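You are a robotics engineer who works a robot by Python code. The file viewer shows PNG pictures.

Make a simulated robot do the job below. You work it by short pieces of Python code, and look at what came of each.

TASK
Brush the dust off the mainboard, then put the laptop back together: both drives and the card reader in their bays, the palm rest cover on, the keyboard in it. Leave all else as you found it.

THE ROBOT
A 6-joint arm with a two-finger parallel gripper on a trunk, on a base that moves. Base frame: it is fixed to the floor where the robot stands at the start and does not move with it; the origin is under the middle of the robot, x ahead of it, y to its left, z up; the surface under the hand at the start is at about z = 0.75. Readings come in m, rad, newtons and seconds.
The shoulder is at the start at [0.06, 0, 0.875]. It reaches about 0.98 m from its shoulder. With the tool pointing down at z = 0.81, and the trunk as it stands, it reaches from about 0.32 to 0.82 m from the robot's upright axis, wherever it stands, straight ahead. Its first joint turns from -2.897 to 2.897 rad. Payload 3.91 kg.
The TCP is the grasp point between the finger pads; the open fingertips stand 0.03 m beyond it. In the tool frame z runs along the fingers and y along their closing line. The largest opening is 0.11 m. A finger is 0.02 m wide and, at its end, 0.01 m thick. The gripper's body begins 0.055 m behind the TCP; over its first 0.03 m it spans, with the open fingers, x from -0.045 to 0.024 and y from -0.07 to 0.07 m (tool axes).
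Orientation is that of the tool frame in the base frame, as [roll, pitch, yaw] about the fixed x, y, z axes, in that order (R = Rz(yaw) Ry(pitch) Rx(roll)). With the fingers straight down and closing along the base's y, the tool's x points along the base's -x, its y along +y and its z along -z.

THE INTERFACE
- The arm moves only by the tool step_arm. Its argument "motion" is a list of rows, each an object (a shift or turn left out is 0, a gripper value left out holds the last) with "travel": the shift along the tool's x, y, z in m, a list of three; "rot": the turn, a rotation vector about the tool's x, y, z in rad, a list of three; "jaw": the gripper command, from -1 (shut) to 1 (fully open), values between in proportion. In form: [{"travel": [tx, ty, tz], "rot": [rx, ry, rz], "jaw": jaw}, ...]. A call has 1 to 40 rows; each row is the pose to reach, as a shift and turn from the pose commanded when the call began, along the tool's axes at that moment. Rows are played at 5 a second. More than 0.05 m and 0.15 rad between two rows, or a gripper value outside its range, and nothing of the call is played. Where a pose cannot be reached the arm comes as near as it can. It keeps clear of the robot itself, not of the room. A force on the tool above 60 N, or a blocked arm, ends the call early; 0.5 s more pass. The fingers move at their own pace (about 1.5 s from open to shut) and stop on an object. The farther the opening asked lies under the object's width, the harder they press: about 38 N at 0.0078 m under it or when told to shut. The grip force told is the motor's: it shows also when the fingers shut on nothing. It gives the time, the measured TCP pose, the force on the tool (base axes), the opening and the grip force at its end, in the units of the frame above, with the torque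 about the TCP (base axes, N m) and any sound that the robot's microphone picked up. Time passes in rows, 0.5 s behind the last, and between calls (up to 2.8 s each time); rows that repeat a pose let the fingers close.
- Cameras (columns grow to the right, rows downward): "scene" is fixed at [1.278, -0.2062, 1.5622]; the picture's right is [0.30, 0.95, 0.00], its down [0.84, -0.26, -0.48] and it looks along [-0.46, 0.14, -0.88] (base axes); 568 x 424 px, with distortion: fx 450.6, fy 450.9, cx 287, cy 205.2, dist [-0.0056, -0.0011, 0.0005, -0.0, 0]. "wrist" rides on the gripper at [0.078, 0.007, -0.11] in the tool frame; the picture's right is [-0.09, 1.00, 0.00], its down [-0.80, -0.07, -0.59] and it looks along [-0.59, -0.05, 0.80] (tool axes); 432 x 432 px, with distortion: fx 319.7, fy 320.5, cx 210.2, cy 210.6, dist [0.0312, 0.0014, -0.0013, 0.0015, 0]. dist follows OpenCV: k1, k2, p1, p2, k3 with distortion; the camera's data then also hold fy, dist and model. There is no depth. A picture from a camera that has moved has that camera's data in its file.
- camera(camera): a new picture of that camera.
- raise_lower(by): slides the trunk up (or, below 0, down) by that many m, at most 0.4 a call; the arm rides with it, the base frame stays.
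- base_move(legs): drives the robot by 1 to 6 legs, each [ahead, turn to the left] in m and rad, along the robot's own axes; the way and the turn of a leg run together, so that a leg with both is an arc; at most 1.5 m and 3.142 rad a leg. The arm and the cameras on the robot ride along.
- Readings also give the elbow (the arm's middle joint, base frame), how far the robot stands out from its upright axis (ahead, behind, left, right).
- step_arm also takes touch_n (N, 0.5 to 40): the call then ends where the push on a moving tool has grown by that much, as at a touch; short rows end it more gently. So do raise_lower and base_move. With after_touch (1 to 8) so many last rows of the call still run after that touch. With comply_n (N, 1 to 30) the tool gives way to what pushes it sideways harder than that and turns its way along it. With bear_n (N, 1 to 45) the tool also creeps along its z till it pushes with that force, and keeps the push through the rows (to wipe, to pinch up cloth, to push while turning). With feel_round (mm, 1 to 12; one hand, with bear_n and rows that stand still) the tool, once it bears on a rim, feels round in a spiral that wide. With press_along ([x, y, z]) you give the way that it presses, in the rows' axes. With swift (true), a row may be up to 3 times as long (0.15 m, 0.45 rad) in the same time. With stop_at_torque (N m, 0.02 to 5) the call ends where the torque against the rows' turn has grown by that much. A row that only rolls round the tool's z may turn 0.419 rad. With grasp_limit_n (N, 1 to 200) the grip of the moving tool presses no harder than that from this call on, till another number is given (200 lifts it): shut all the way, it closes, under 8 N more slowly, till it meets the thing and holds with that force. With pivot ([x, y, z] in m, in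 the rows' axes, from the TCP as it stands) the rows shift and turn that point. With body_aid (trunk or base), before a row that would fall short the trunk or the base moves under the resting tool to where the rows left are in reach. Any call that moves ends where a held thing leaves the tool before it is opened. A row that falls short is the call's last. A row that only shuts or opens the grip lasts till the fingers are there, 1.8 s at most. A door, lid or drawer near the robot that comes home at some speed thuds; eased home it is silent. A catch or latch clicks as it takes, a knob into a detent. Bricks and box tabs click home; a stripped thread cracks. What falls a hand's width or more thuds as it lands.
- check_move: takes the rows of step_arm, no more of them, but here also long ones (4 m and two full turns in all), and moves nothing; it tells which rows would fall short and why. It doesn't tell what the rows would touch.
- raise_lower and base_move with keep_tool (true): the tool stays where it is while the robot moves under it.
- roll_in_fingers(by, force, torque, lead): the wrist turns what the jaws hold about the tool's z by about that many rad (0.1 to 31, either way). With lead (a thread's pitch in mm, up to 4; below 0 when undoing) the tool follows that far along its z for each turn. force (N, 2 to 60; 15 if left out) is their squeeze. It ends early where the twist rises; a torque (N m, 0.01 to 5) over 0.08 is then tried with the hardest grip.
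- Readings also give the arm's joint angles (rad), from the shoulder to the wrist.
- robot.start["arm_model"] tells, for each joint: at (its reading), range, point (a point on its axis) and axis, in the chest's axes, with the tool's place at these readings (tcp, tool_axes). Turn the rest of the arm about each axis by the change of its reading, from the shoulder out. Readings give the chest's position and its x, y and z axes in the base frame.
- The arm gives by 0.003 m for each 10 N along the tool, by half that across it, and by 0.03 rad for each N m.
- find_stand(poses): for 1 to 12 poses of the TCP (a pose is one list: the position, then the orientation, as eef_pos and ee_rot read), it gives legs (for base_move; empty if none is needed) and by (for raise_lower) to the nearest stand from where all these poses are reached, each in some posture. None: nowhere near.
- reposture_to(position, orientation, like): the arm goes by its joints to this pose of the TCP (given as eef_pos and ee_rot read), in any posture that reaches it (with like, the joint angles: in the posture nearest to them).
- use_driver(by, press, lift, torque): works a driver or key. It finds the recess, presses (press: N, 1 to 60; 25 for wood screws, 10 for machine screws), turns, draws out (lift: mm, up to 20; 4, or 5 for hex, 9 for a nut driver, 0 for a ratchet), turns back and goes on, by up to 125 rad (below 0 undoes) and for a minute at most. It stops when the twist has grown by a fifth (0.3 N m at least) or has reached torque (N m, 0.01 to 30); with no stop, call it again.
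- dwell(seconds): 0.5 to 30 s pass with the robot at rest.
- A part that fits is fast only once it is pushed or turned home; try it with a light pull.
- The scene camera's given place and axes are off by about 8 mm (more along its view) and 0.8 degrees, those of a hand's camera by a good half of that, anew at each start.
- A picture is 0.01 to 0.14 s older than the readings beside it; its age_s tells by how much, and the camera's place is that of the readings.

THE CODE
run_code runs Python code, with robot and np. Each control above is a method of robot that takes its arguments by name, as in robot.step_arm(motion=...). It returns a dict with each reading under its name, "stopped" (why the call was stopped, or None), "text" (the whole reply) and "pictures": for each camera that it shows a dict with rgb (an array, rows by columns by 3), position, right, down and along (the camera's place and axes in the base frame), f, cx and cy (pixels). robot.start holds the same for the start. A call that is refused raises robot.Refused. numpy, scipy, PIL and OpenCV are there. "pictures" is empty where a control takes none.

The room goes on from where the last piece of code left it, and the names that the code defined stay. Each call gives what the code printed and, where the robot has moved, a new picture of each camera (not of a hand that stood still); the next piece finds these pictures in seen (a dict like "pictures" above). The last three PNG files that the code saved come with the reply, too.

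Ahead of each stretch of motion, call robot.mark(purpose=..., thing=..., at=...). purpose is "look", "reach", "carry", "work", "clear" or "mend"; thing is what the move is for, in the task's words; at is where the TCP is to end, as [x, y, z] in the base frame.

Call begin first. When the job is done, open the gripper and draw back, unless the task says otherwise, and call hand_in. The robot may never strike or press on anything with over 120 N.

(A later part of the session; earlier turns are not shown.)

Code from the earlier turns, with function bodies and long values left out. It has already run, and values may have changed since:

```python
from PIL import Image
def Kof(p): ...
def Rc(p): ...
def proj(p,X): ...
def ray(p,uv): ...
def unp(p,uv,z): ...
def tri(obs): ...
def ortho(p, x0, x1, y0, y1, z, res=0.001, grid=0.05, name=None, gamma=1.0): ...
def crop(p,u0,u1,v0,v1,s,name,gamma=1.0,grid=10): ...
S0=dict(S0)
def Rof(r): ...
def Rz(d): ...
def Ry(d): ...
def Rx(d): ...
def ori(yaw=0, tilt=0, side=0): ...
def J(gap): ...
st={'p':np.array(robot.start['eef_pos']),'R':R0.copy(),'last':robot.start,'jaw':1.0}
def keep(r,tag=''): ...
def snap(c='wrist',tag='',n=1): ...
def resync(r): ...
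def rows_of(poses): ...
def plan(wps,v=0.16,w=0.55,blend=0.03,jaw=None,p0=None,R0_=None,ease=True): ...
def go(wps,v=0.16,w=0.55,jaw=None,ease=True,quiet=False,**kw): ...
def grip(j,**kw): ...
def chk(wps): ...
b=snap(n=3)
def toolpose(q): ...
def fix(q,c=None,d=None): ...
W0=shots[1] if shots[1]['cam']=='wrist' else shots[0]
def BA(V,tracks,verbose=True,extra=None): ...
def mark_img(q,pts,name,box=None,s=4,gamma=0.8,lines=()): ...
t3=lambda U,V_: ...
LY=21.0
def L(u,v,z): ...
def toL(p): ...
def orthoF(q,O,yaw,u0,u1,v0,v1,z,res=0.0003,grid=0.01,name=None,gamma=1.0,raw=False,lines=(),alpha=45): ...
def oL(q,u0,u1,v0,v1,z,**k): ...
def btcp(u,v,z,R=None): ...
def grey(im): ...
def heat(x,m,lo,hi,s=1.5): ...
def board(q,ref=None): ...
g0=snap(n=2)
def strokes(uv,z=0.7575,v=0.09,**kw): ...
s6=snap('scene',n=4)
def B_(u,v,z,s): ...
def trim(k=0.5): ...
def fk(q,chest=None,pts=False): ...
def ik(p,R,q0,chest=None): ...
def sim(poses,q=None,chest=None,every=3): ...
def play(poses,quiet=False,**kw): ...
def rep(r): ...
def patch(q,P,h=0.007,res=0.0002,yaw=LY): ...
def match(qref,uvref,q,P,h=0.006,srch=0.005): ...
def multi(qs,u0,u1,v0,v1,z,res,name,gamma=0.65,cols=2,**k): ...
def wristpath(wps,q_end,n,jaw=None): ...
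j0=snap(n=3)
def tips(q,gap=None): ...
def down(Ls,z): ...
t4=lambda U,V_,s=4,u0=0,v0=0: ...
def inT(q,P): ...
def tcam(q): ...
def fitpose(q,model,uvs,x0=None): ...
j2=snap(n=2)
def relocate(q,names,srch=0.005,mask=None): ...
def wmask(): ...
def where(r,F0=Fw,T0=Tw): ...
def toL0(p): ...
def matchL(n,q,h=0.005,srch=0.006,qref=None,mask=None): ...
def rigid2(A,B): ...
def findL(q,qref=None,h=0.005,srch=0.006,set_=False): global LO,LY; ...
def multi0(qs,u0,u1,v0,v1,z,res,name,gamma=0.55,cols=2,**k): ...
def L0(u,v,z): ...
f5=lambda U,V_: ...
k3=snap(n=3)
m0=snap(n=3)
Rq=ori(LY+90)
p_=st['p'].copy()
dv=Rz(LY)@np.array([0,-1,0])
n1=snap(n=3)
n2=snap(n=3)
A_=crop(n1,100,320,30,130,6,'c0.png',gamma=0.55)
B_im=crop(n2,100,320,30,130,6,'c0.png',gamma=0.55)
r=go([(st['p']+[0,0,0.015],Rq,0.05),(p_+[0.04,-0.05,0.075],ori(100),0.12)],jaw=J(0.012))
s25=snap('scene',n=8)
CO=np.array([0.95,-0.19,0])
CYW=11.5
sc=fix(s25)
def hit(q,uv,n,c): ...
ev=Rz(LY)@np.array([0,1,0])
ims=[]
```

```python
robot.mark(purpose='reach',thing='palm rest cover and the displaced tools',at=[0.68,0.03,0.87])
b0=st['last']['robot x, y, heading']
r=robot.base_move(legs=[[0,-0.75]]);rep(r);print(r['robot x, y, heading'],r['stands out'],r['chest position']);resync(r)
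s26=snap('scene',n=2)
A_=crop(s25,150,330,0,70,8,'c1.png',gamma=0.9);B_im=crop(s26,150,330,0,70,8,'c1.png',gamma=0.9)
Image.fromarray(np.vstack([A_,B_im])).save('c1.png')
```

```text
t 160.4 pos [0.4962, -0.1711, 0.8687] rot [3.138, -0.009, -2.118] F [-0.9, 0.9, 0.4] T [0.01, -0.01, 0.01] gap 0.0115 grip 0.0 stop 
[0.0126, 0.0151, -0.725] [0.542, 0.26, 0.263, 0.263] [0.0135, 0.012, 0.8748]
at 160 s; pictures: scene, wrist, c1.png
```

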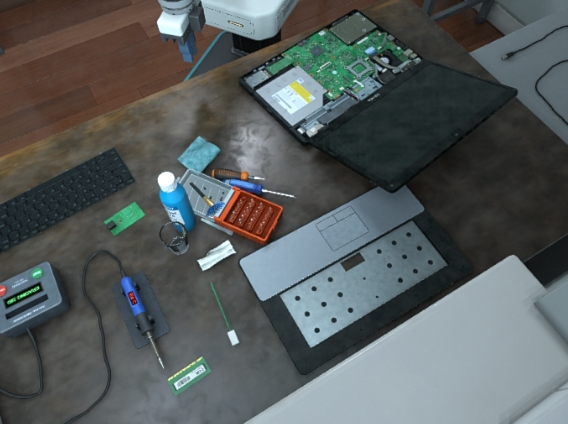

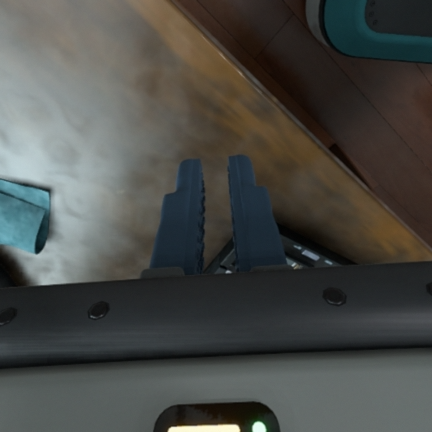

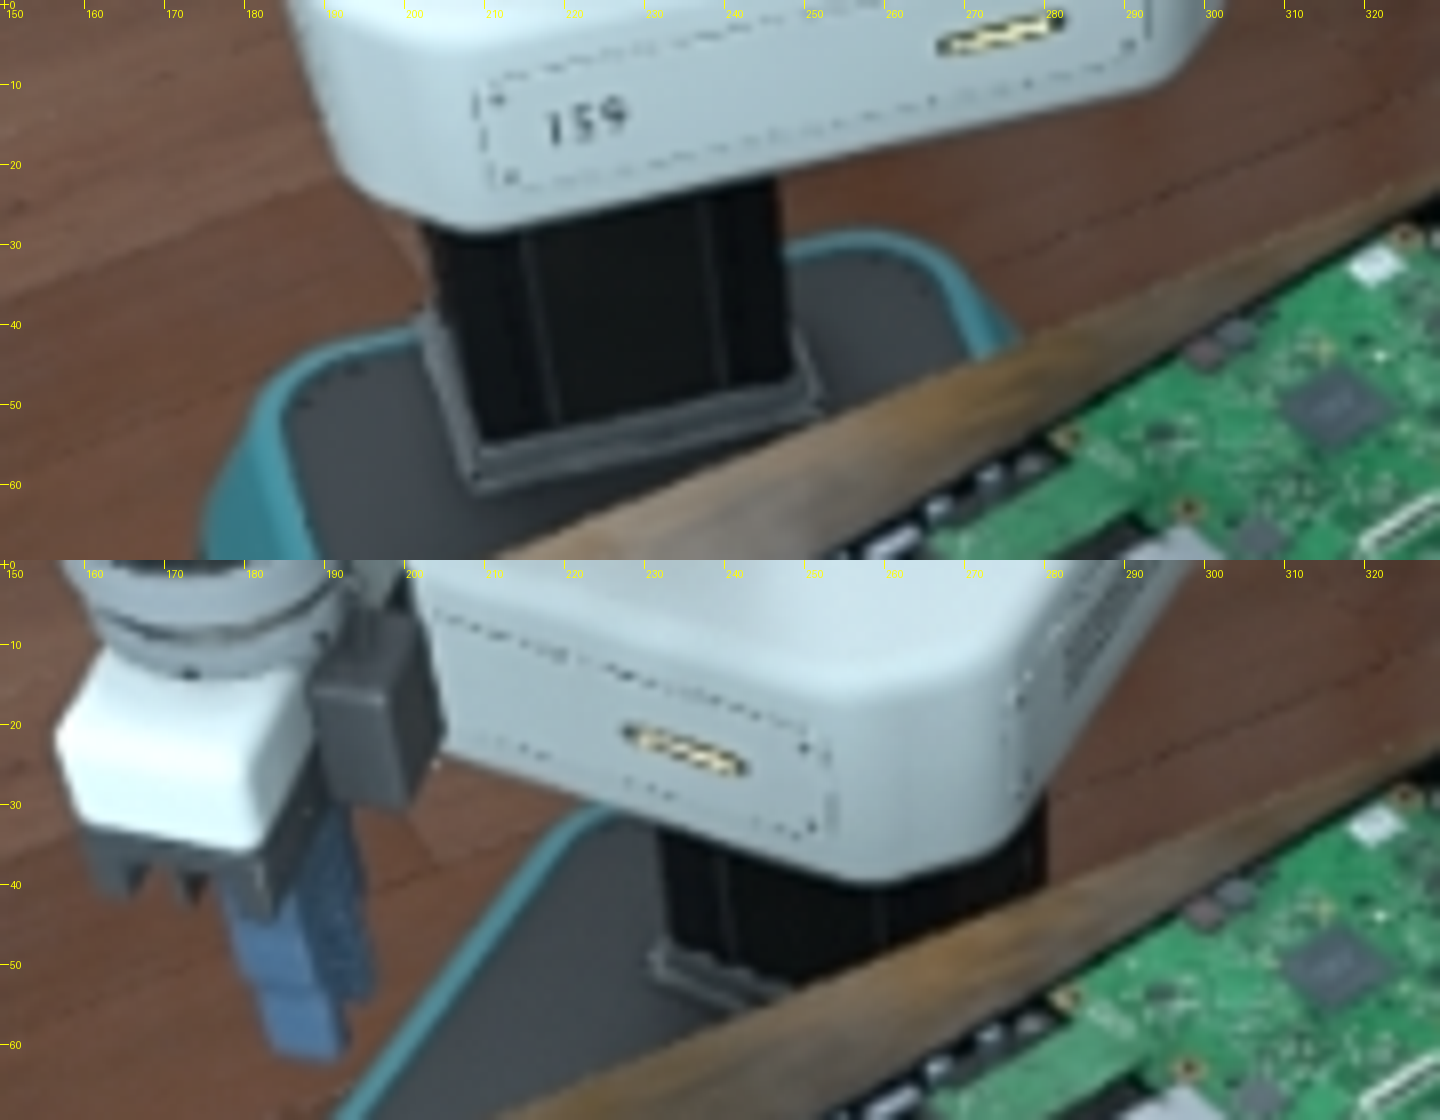

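```python
def bodycam(q,c,h):
    o=dict(fix(q));R=Rz(-np.degrees(h));o['position']=R@(o['position']-np.array([c[0],c[1],0]))
    for k in('right','down','along'): o[k]=R@o[k]
    return o
ca=bodycam(s25,[0.0004,0.0005],0);cb=bodycam(s26,[0.0135,0.012],-0.725)
for nm,ua,ub in[('logo',(274.6,3.9),(235,23.3)),('screw',(290.6,5.2),(251,32.7))]:
    print(nm,tri([(ca,ua),(cb,ub)]))
n3=snap(n=2)
# the dark post seen under the table edge, in W0 and now
for q,uv in[(W0,(17,88)),(W0,(26,102)),(n3,(336,146)),(n3,(329,150)),(n3,(371,190))]:
    print([np.round(unp(fix(q),uv,z),3).tolist() for z in(0,0.3,0.6)])
A_=crop(n3,280,432,80,260,5,'c0.png',gamma=0.5);B_im=crop(W0,0,152,20,200,5,'c0.png',gamma=0.5)
Image.fromarray(np.hstack([A_,B_im])).save('c0.png')
```

```text
logo (array([0.17233114, 0.11213887, 0.66690929]), [array([0. , 0.1]), array([ 0. , -0.1])])
screw (array([0.17221333, 0.16143889, 0.65084894]), [array([0. , 0.1]), array([ 0. , -0.1])])
[[0.641, -0.754, 0.0], [0.572, -0.574, 0.3], [0.503, -0.394, 0.6]]
[[0.683, -0.745, 0.0], [0.602, -0.568, 0.3], [0.52, -0.39, 0.6]]
[[0.386, 0.374, 0.0], [0.406, 0.187, 0.3], [0.426, -0.001, 0.6]]
[[0.41, 0.374, 0.0], [0.423, 0.186, 0.3], [0.436, -0.001, 0.6]]
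[[0.355, 0.61, 0.0], [0.385, 0.35, 0.3], [0.415, 0.089, 0.6]]
at 160 s; pictures: c0.png
```

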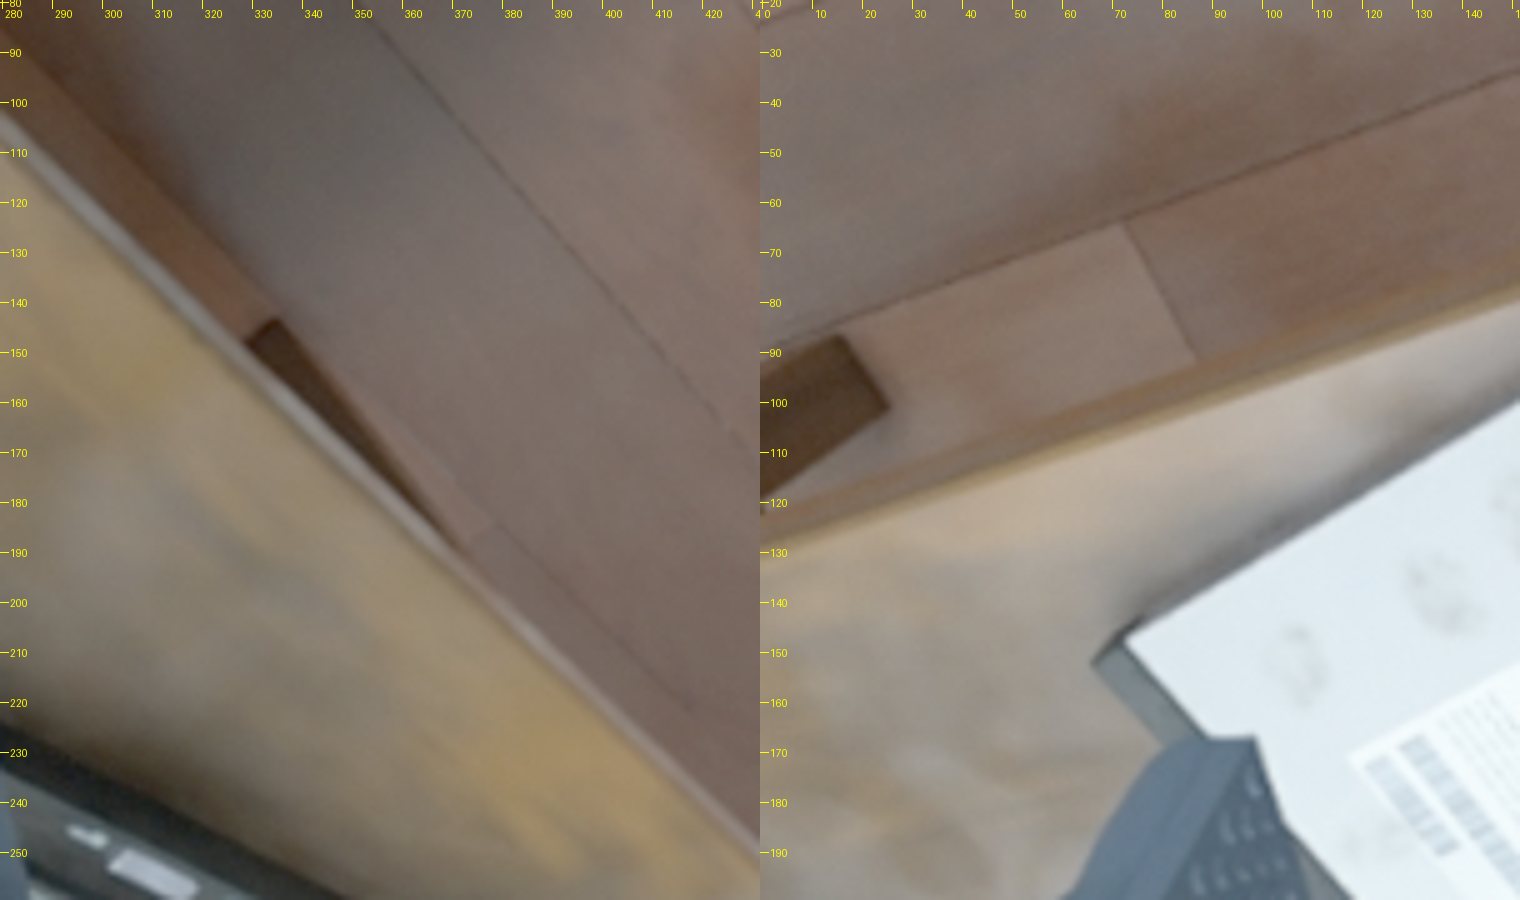

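```python
robot.mark(purpose='mend',thing='displaced screwdrivers',at=[0.75,-0.115,0.88])
r=go([([0.74,-0.115,0.88],ori(62))],jaw=J(0.05))
n4=snap(n=3)
r=robot.base_move(legs=[[0.12,0],[0.11,0.9]],keep_tool=True);rep(r);print(r['robot x, y, heading'],r['chest position'],r['joint angles']);resync(r)
n5=snap(n=3);s27=snap('scene',n=3)
mark_img(n5,[],'c1.png',(0,432,0,290),4,gamma=0.7)
```

```text
resid mm [-1.6  0.  -2.2]
t 162.7 pos [0.7416, -0.115, 0.8822] rot [-3.14, 0.001, -2.066] F [-0.4, 0.0, -0.1] T [-0.04, -0.02, 0.0] gap 0.0498 grip 0.0 stop 
t 173.6 pos [0.7422, -0.103, 0.8813] rot [-3.14, 0.0, -2.034] F [0.3, 0.4, -0.2] T [-0.03, -0.01, -0.01] gap 0.0498 grip 0.0 stop 
[0.2123, -0.123, 0.192] [0.2107, -0.1243, 0.8741] [0.169, 0.258, 0.0, 1.871, 0.0, 1.012, -1.087]
at 174 s; pictures: scene, wrist, c1.png
```

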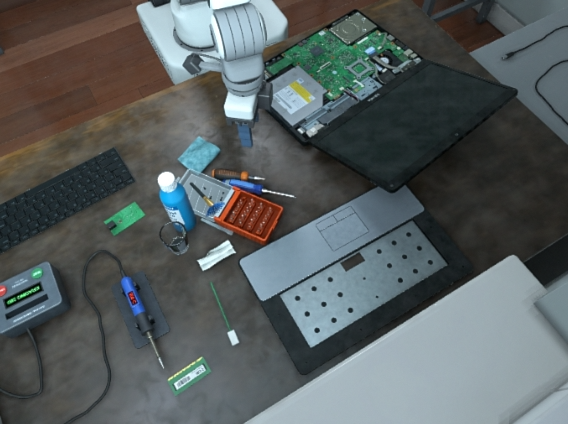

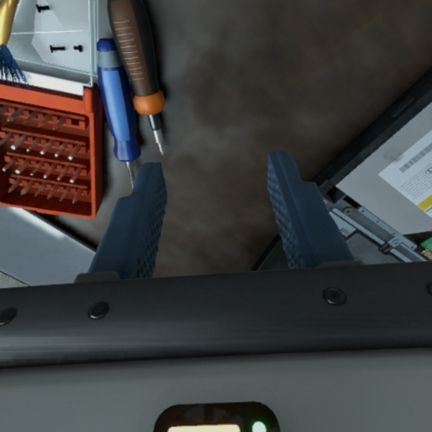

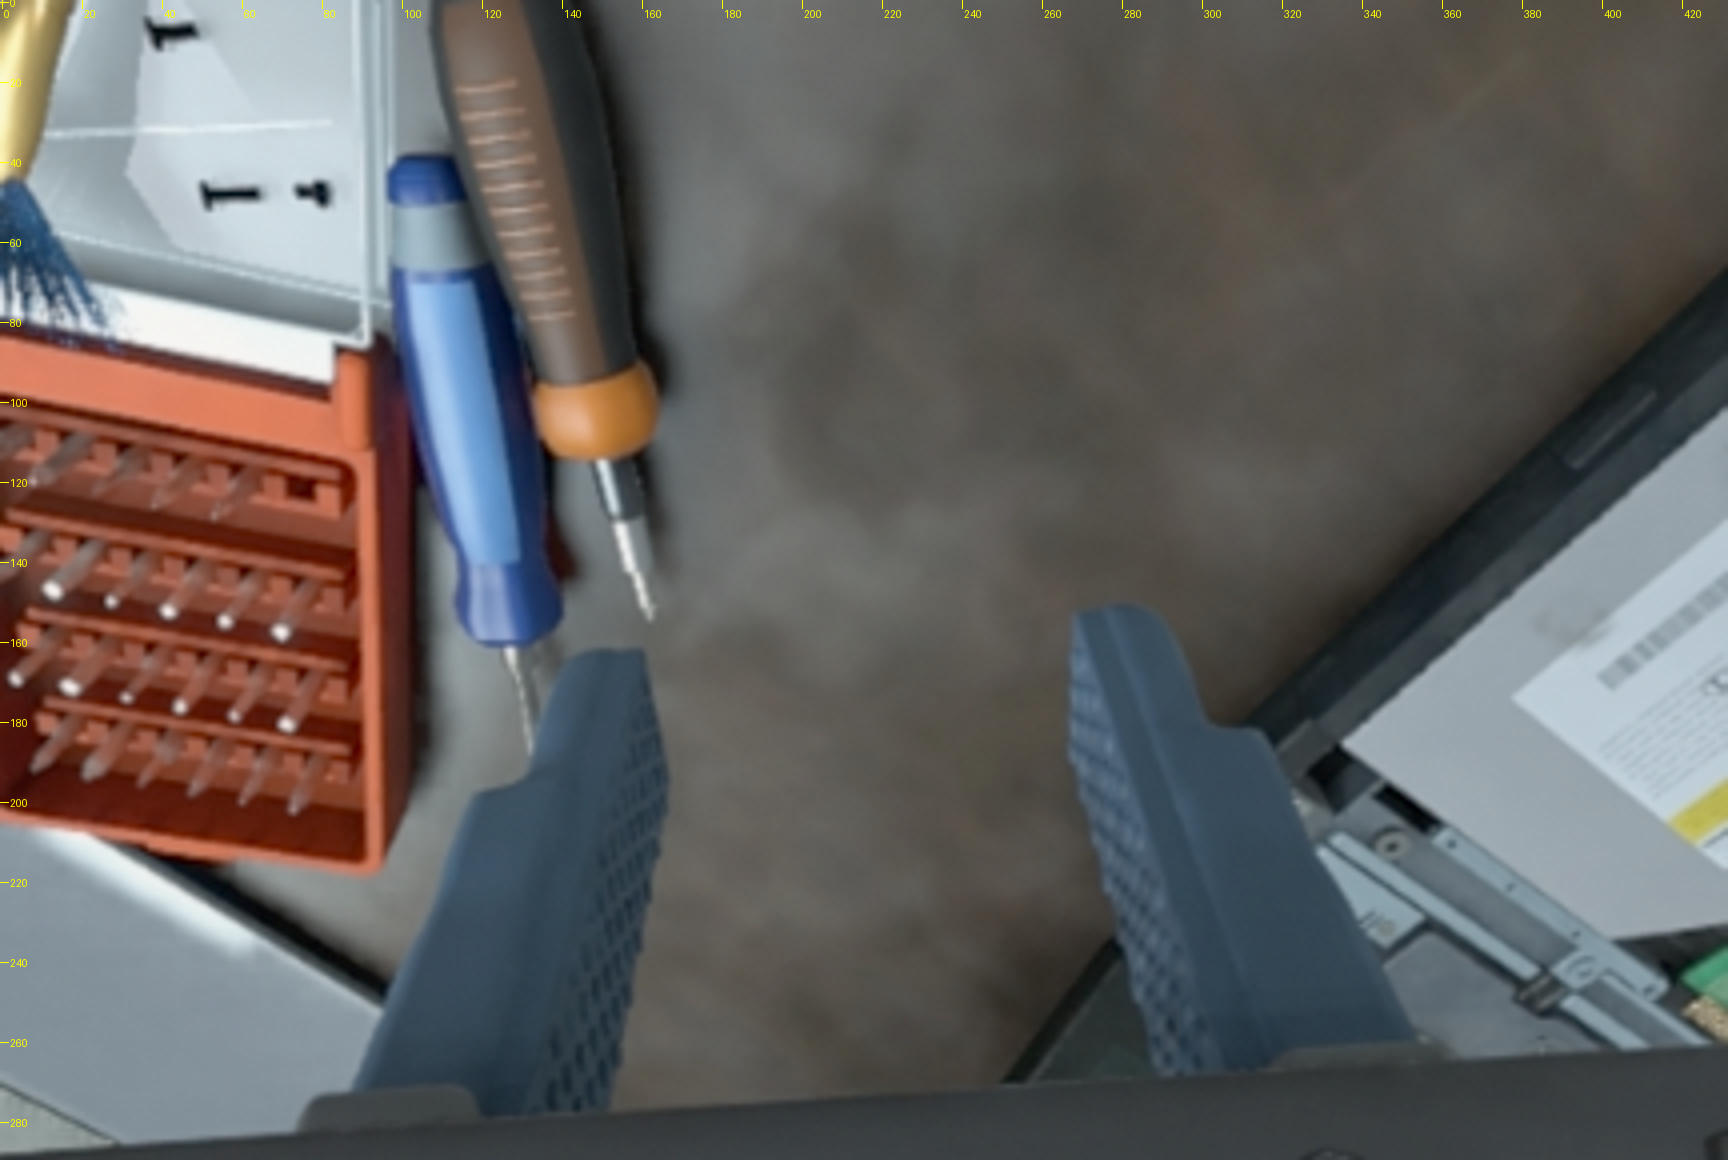

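```python
ims=[np.array(orthoF(q,[0,0],0,0.66,0.92,-0.26,0.0,0.76,res=0.00033,gamma=0.7,alpha=30)) for q in(n4,n5,b,s27)]
Image.fromarray(np.vstack([np.hstack(ims[:2]),np.hstack(ims[2:])])).save('c0.png')
```

```text
at 174 s; pictures: c0.png
```

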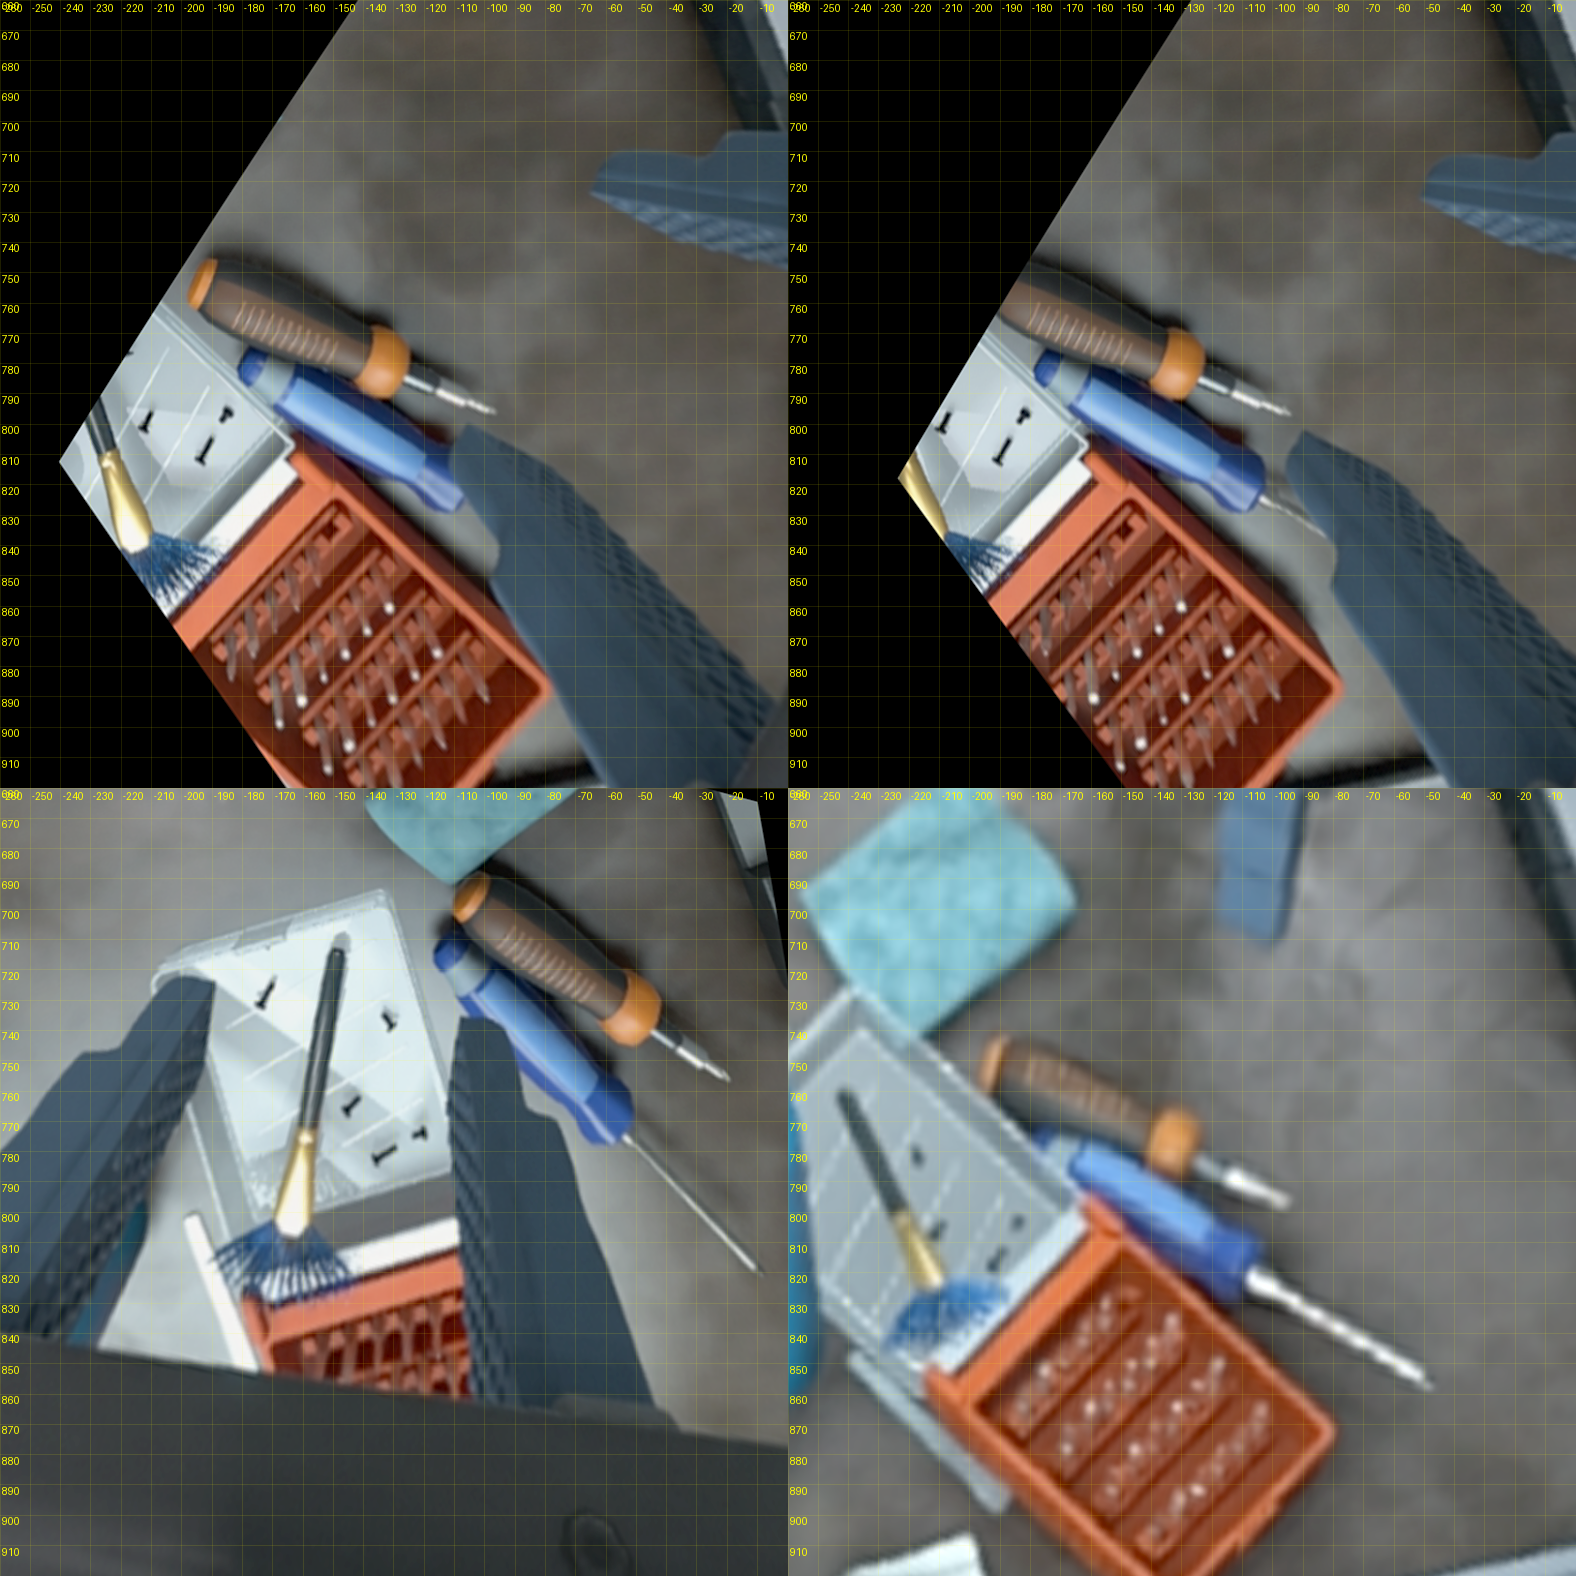

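```python
Rs=ori(67.7);ps_=np.array([0.7905,-0.1095,0.782])+Rz(67.7)@np.array([0,0.0012,0])
robot.mark(purpose='mend',thing='orange screwdriver',at=ps_.tolist())
r=go([(ps_+[0,0,0.032],Rs)],v=0.12,jaw=J(0.012))
q=snap(n=2)
tp,tR=toolpose(q)
orthoF(q,tp,67.7,-0.08,0.05,-0.06,0.05,0.76,res=0.00013,name='c0.png',gamma=0.7,alpha=30,grid=0.005,lines=[[(-.01,s*.006),(.01,s*.006),(.01,s*.016),(-.01,s*.016),(-.01,s*.006)] for s in(-1,1)])
```

```text
resid mm [-0.1  0.4 -0.4]
t 175.2 pos [0.7895, -0.1094, 0.8144] rot [3.138, -0.003, -1.957] F [0.2, -0.4, 0.3] T [0.01, 0.0, 0.0] gap 0.0118 grip 0.1 stop
at 175 s; pictures: scene, wrist, c0.png
```

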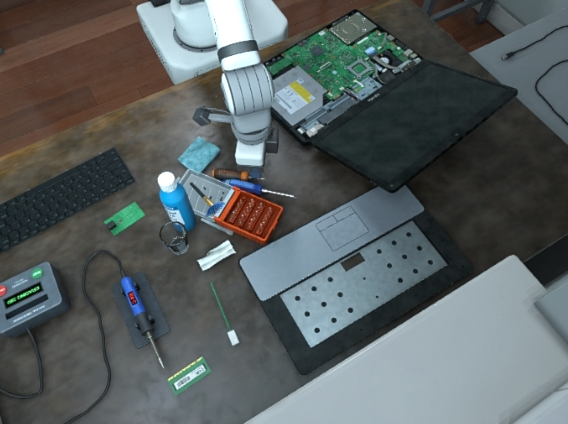

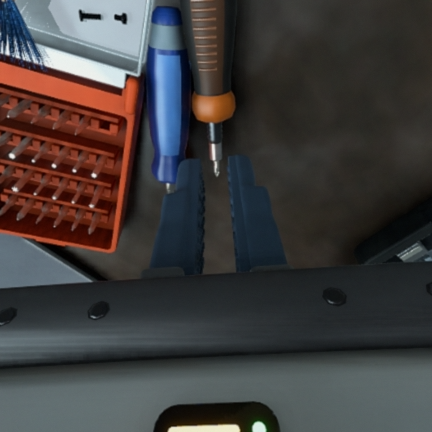

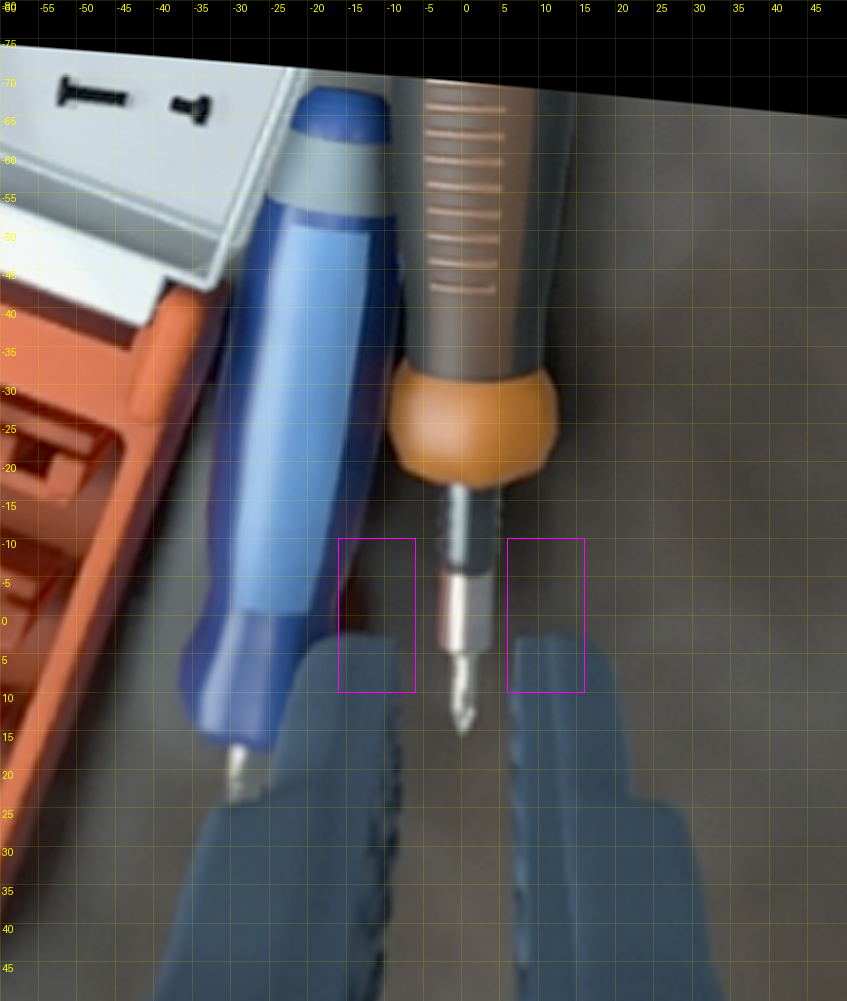

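```python
from PIL import Image
s=snap('scene',n=3); w=snap('wrist',n=2)
Image.fromarray(s['rgb'].astype(np.uint8)).resize((1136,848),Image.LANCZOS).save('s.png')
Image.fromarray(w['rgb'].astype(np.uint8)).resize((864,864),Image.LANCZOS).save('w.png')
Image.fromarray(S0['rgb'].astype(np.uint8)).resize((1136,848),Image.LANCZOS).save('s0.png')
```

```text
at 175 s; pictures: s.png, w.png, s0.png
```

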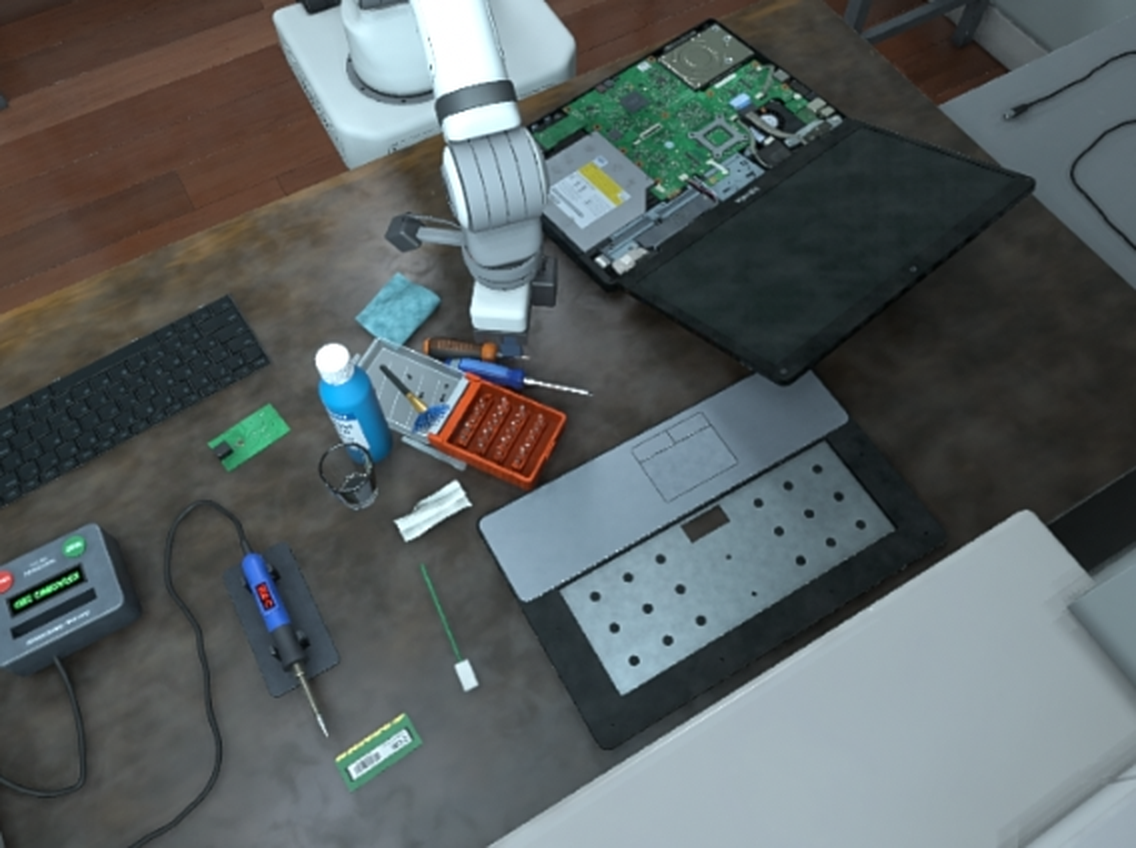

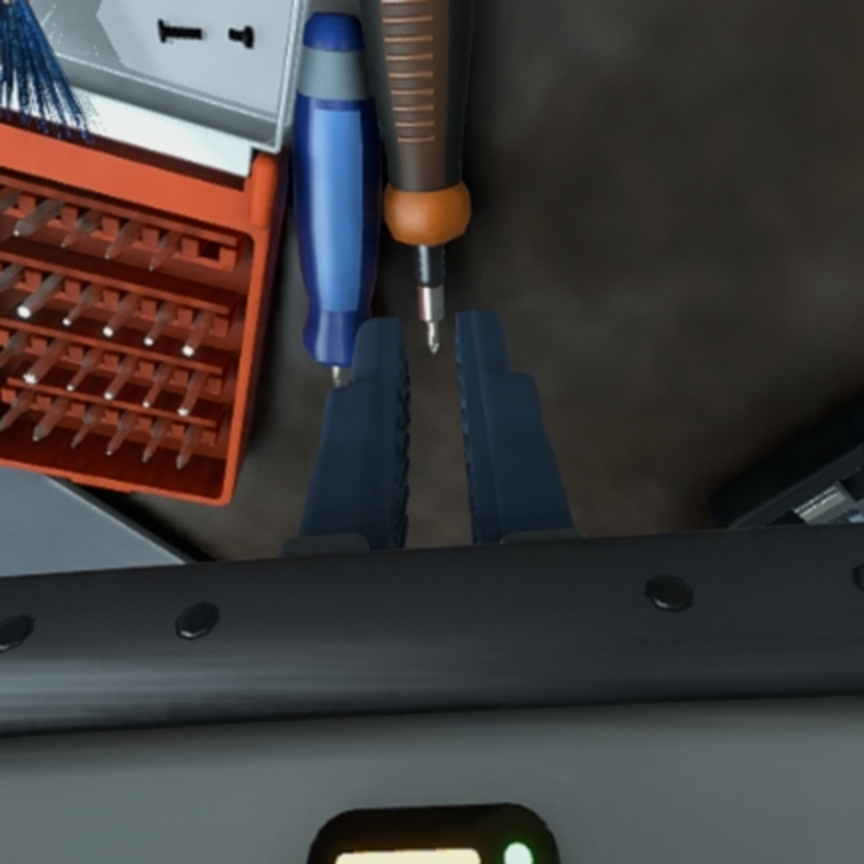

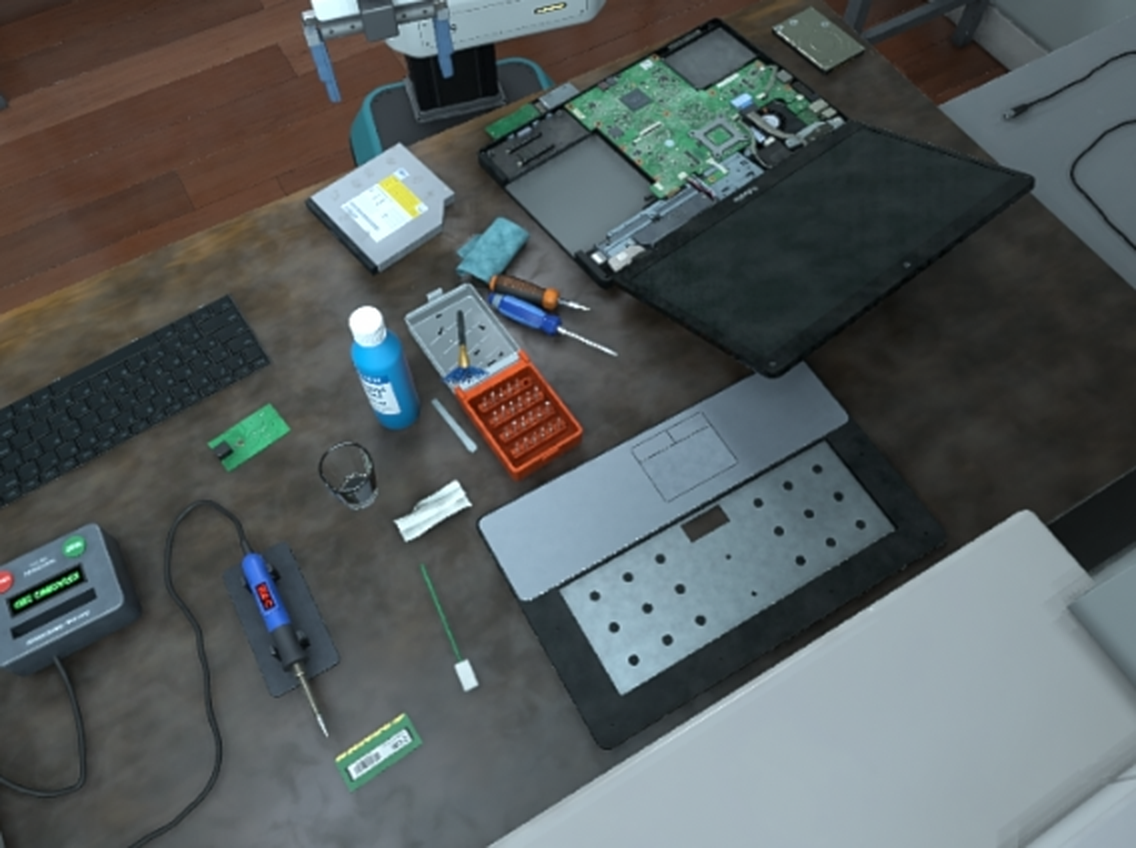

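```python
print(ps_, Rs)
lat=Rz(67.7)@np.array([0,1,0])
pg=np.array(ps_)+0.0013*lat
robot.mark(purpose='mend',thing='orange screwdriver',at=[float(x) for x in pg])
r=go([(pg+[0,0,0.018],Rs,0.06),(pg,Rs,0.025)],touch_n=4)
w=snap('wrist',n=1)
mark_img(w,[],'w.png',box=(110,330,60,260),s=4,lines=tips(w))
```

```text
[ 0.78938975 -0.10904465  0.782     ] [[-0.37945616 -0.92520972  0.        ]
 [-0.92520972  0.37945616  0.        ]
 [ 0.          0.         -1.        ]]
resid mm [-1.2  1.  -0.8]
t 177.1 pos [0.7894, -0.1096, 0.7828] rot [3.138, -0.003, -1.957] F [-0.5, -0.4, -0.3] T [0.04, 0.01, 0.0] gap 0.0118 grip 0.1 stop
at 177 s; pictures: scene, wrist, w.png
```

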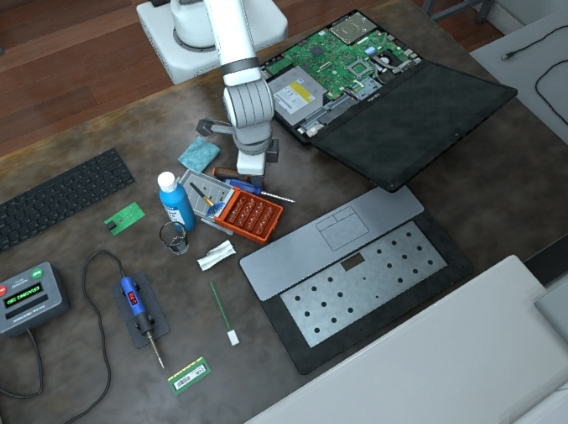

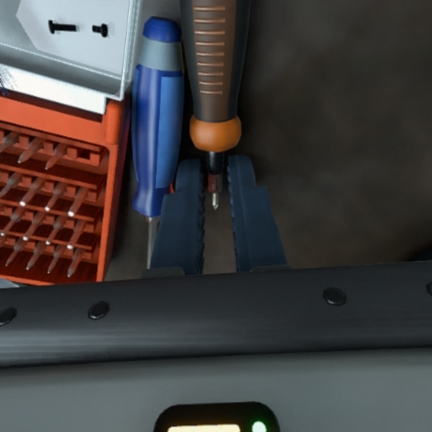

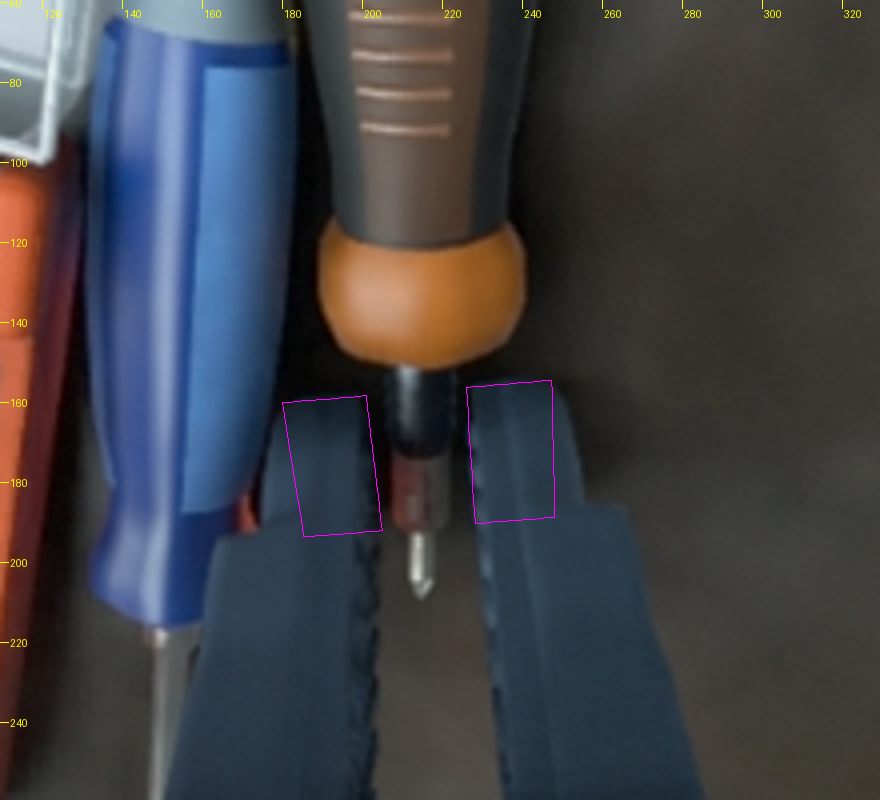

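```python
r=grip(-1,grasp_limit_n=200)
tgt=np.array([0.7465,-0.0315,0.7835])
Rt=ori(57)
robot.mark(purpose='mend',thing='orange screwdriver',at=[float(x) for x in tgt])
p0=st['p'].copy()
r=go([(p0+0.008*lat+[0,0,0.004],Rs,0.05),(tgt+[0,0,0.003],Rt,0.09),(tgt,Rt,0.03)])
s=snap('scene',n=2)
A=np.hstack([s['rgb'][90:260,150:350],S0['rgb'][90:260,150:350]])
Image.fromarray(A).resize((1600,680),Image.BICUBIC).save('s.png')
```

```text
resid mm [-0.8  0.5 -0.2]
t 177.6 pos [0.7895, -0.1095, 0.7825] rot [3.138, -0.003, -1.959] F [-0.2, 0.0, -0.6] T [0.03, -0.01, 0.0] gap 0.0064 grip 38.1 stop 
    ['mean force: [-0.11, 0.19, 0.09]']
resid mm [-0.3 -1.4 -0.4]
t 180.0 pos [0.7468, -0.0301, 0.7839] rot [-3.139, 0.002, -2.152] F [-0.7, 0.6, 0.2] T [0.04, -0.03, -0.02] gap 0.0063 grip 38.3 stop
at 180 s; pictures: scene, wrist, s.png
```

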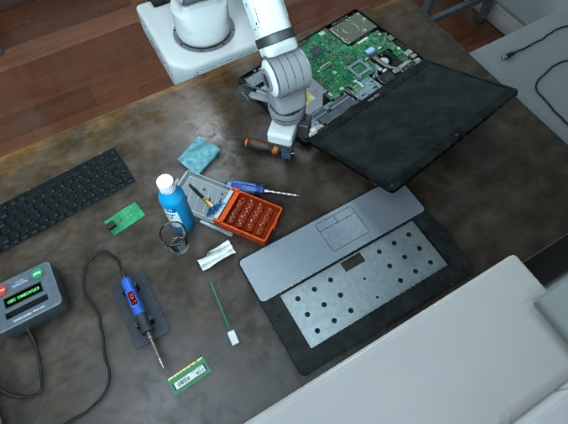

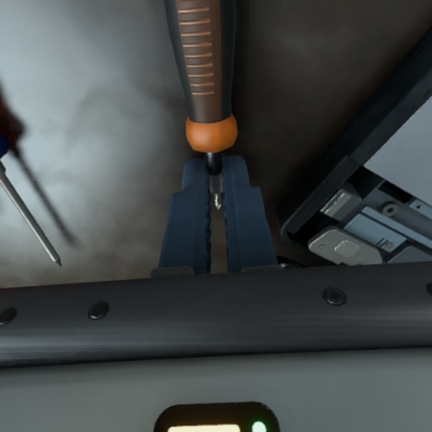

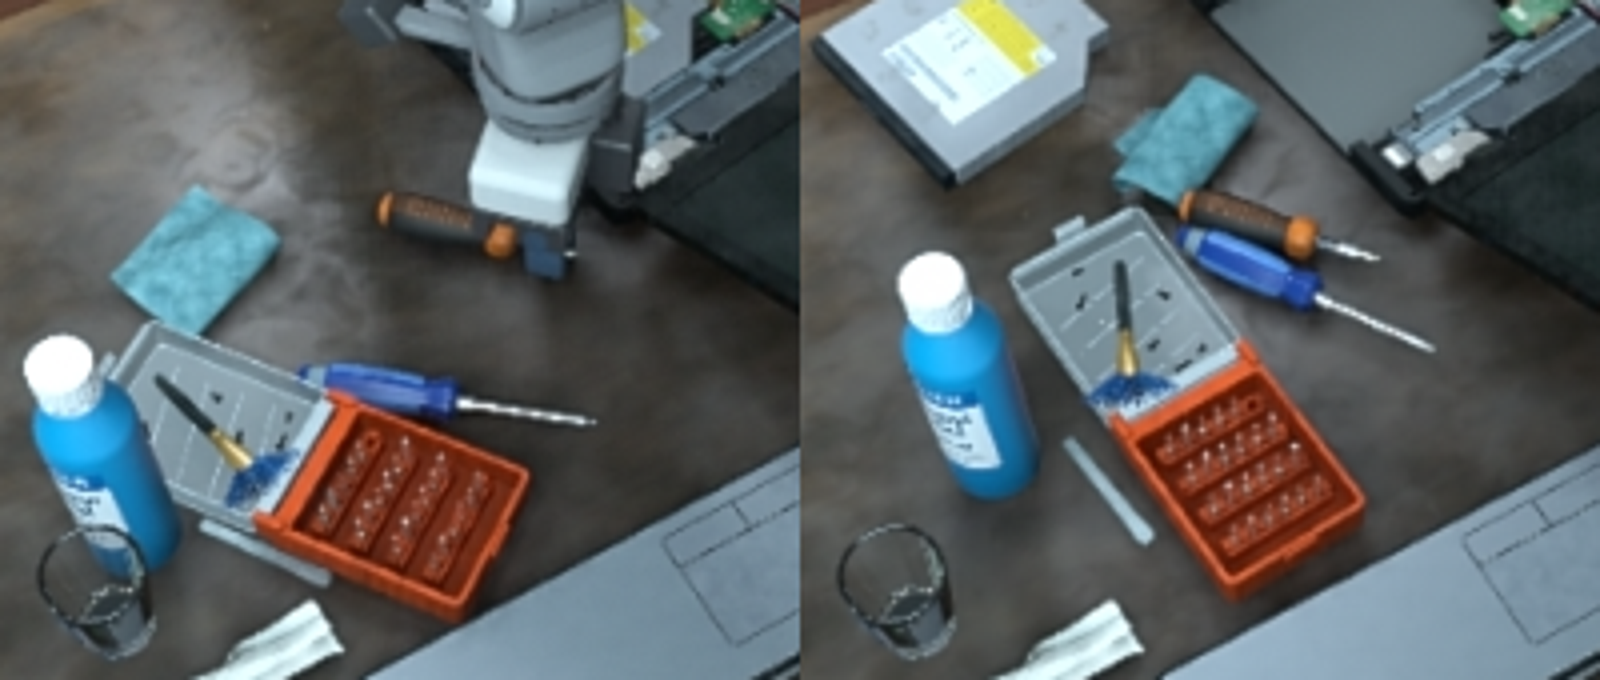

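```python
def oB(q,x0,x1,y0,y1,z,name,res=0.0003,**k): return orthoF(q,[0,0,0],0,x0,x1,y0,y1,z,res=res,name=name,**k)
oB(s,0.66,0.94,-0.32,0.02,0.758,'a.png',res=0.0003)
oB(S0,0.66,0.94,-0.32,0.02,0.758,'b.png',res=0.0003)
```

```text
at 180 s; pictures: a.png, b.png
```

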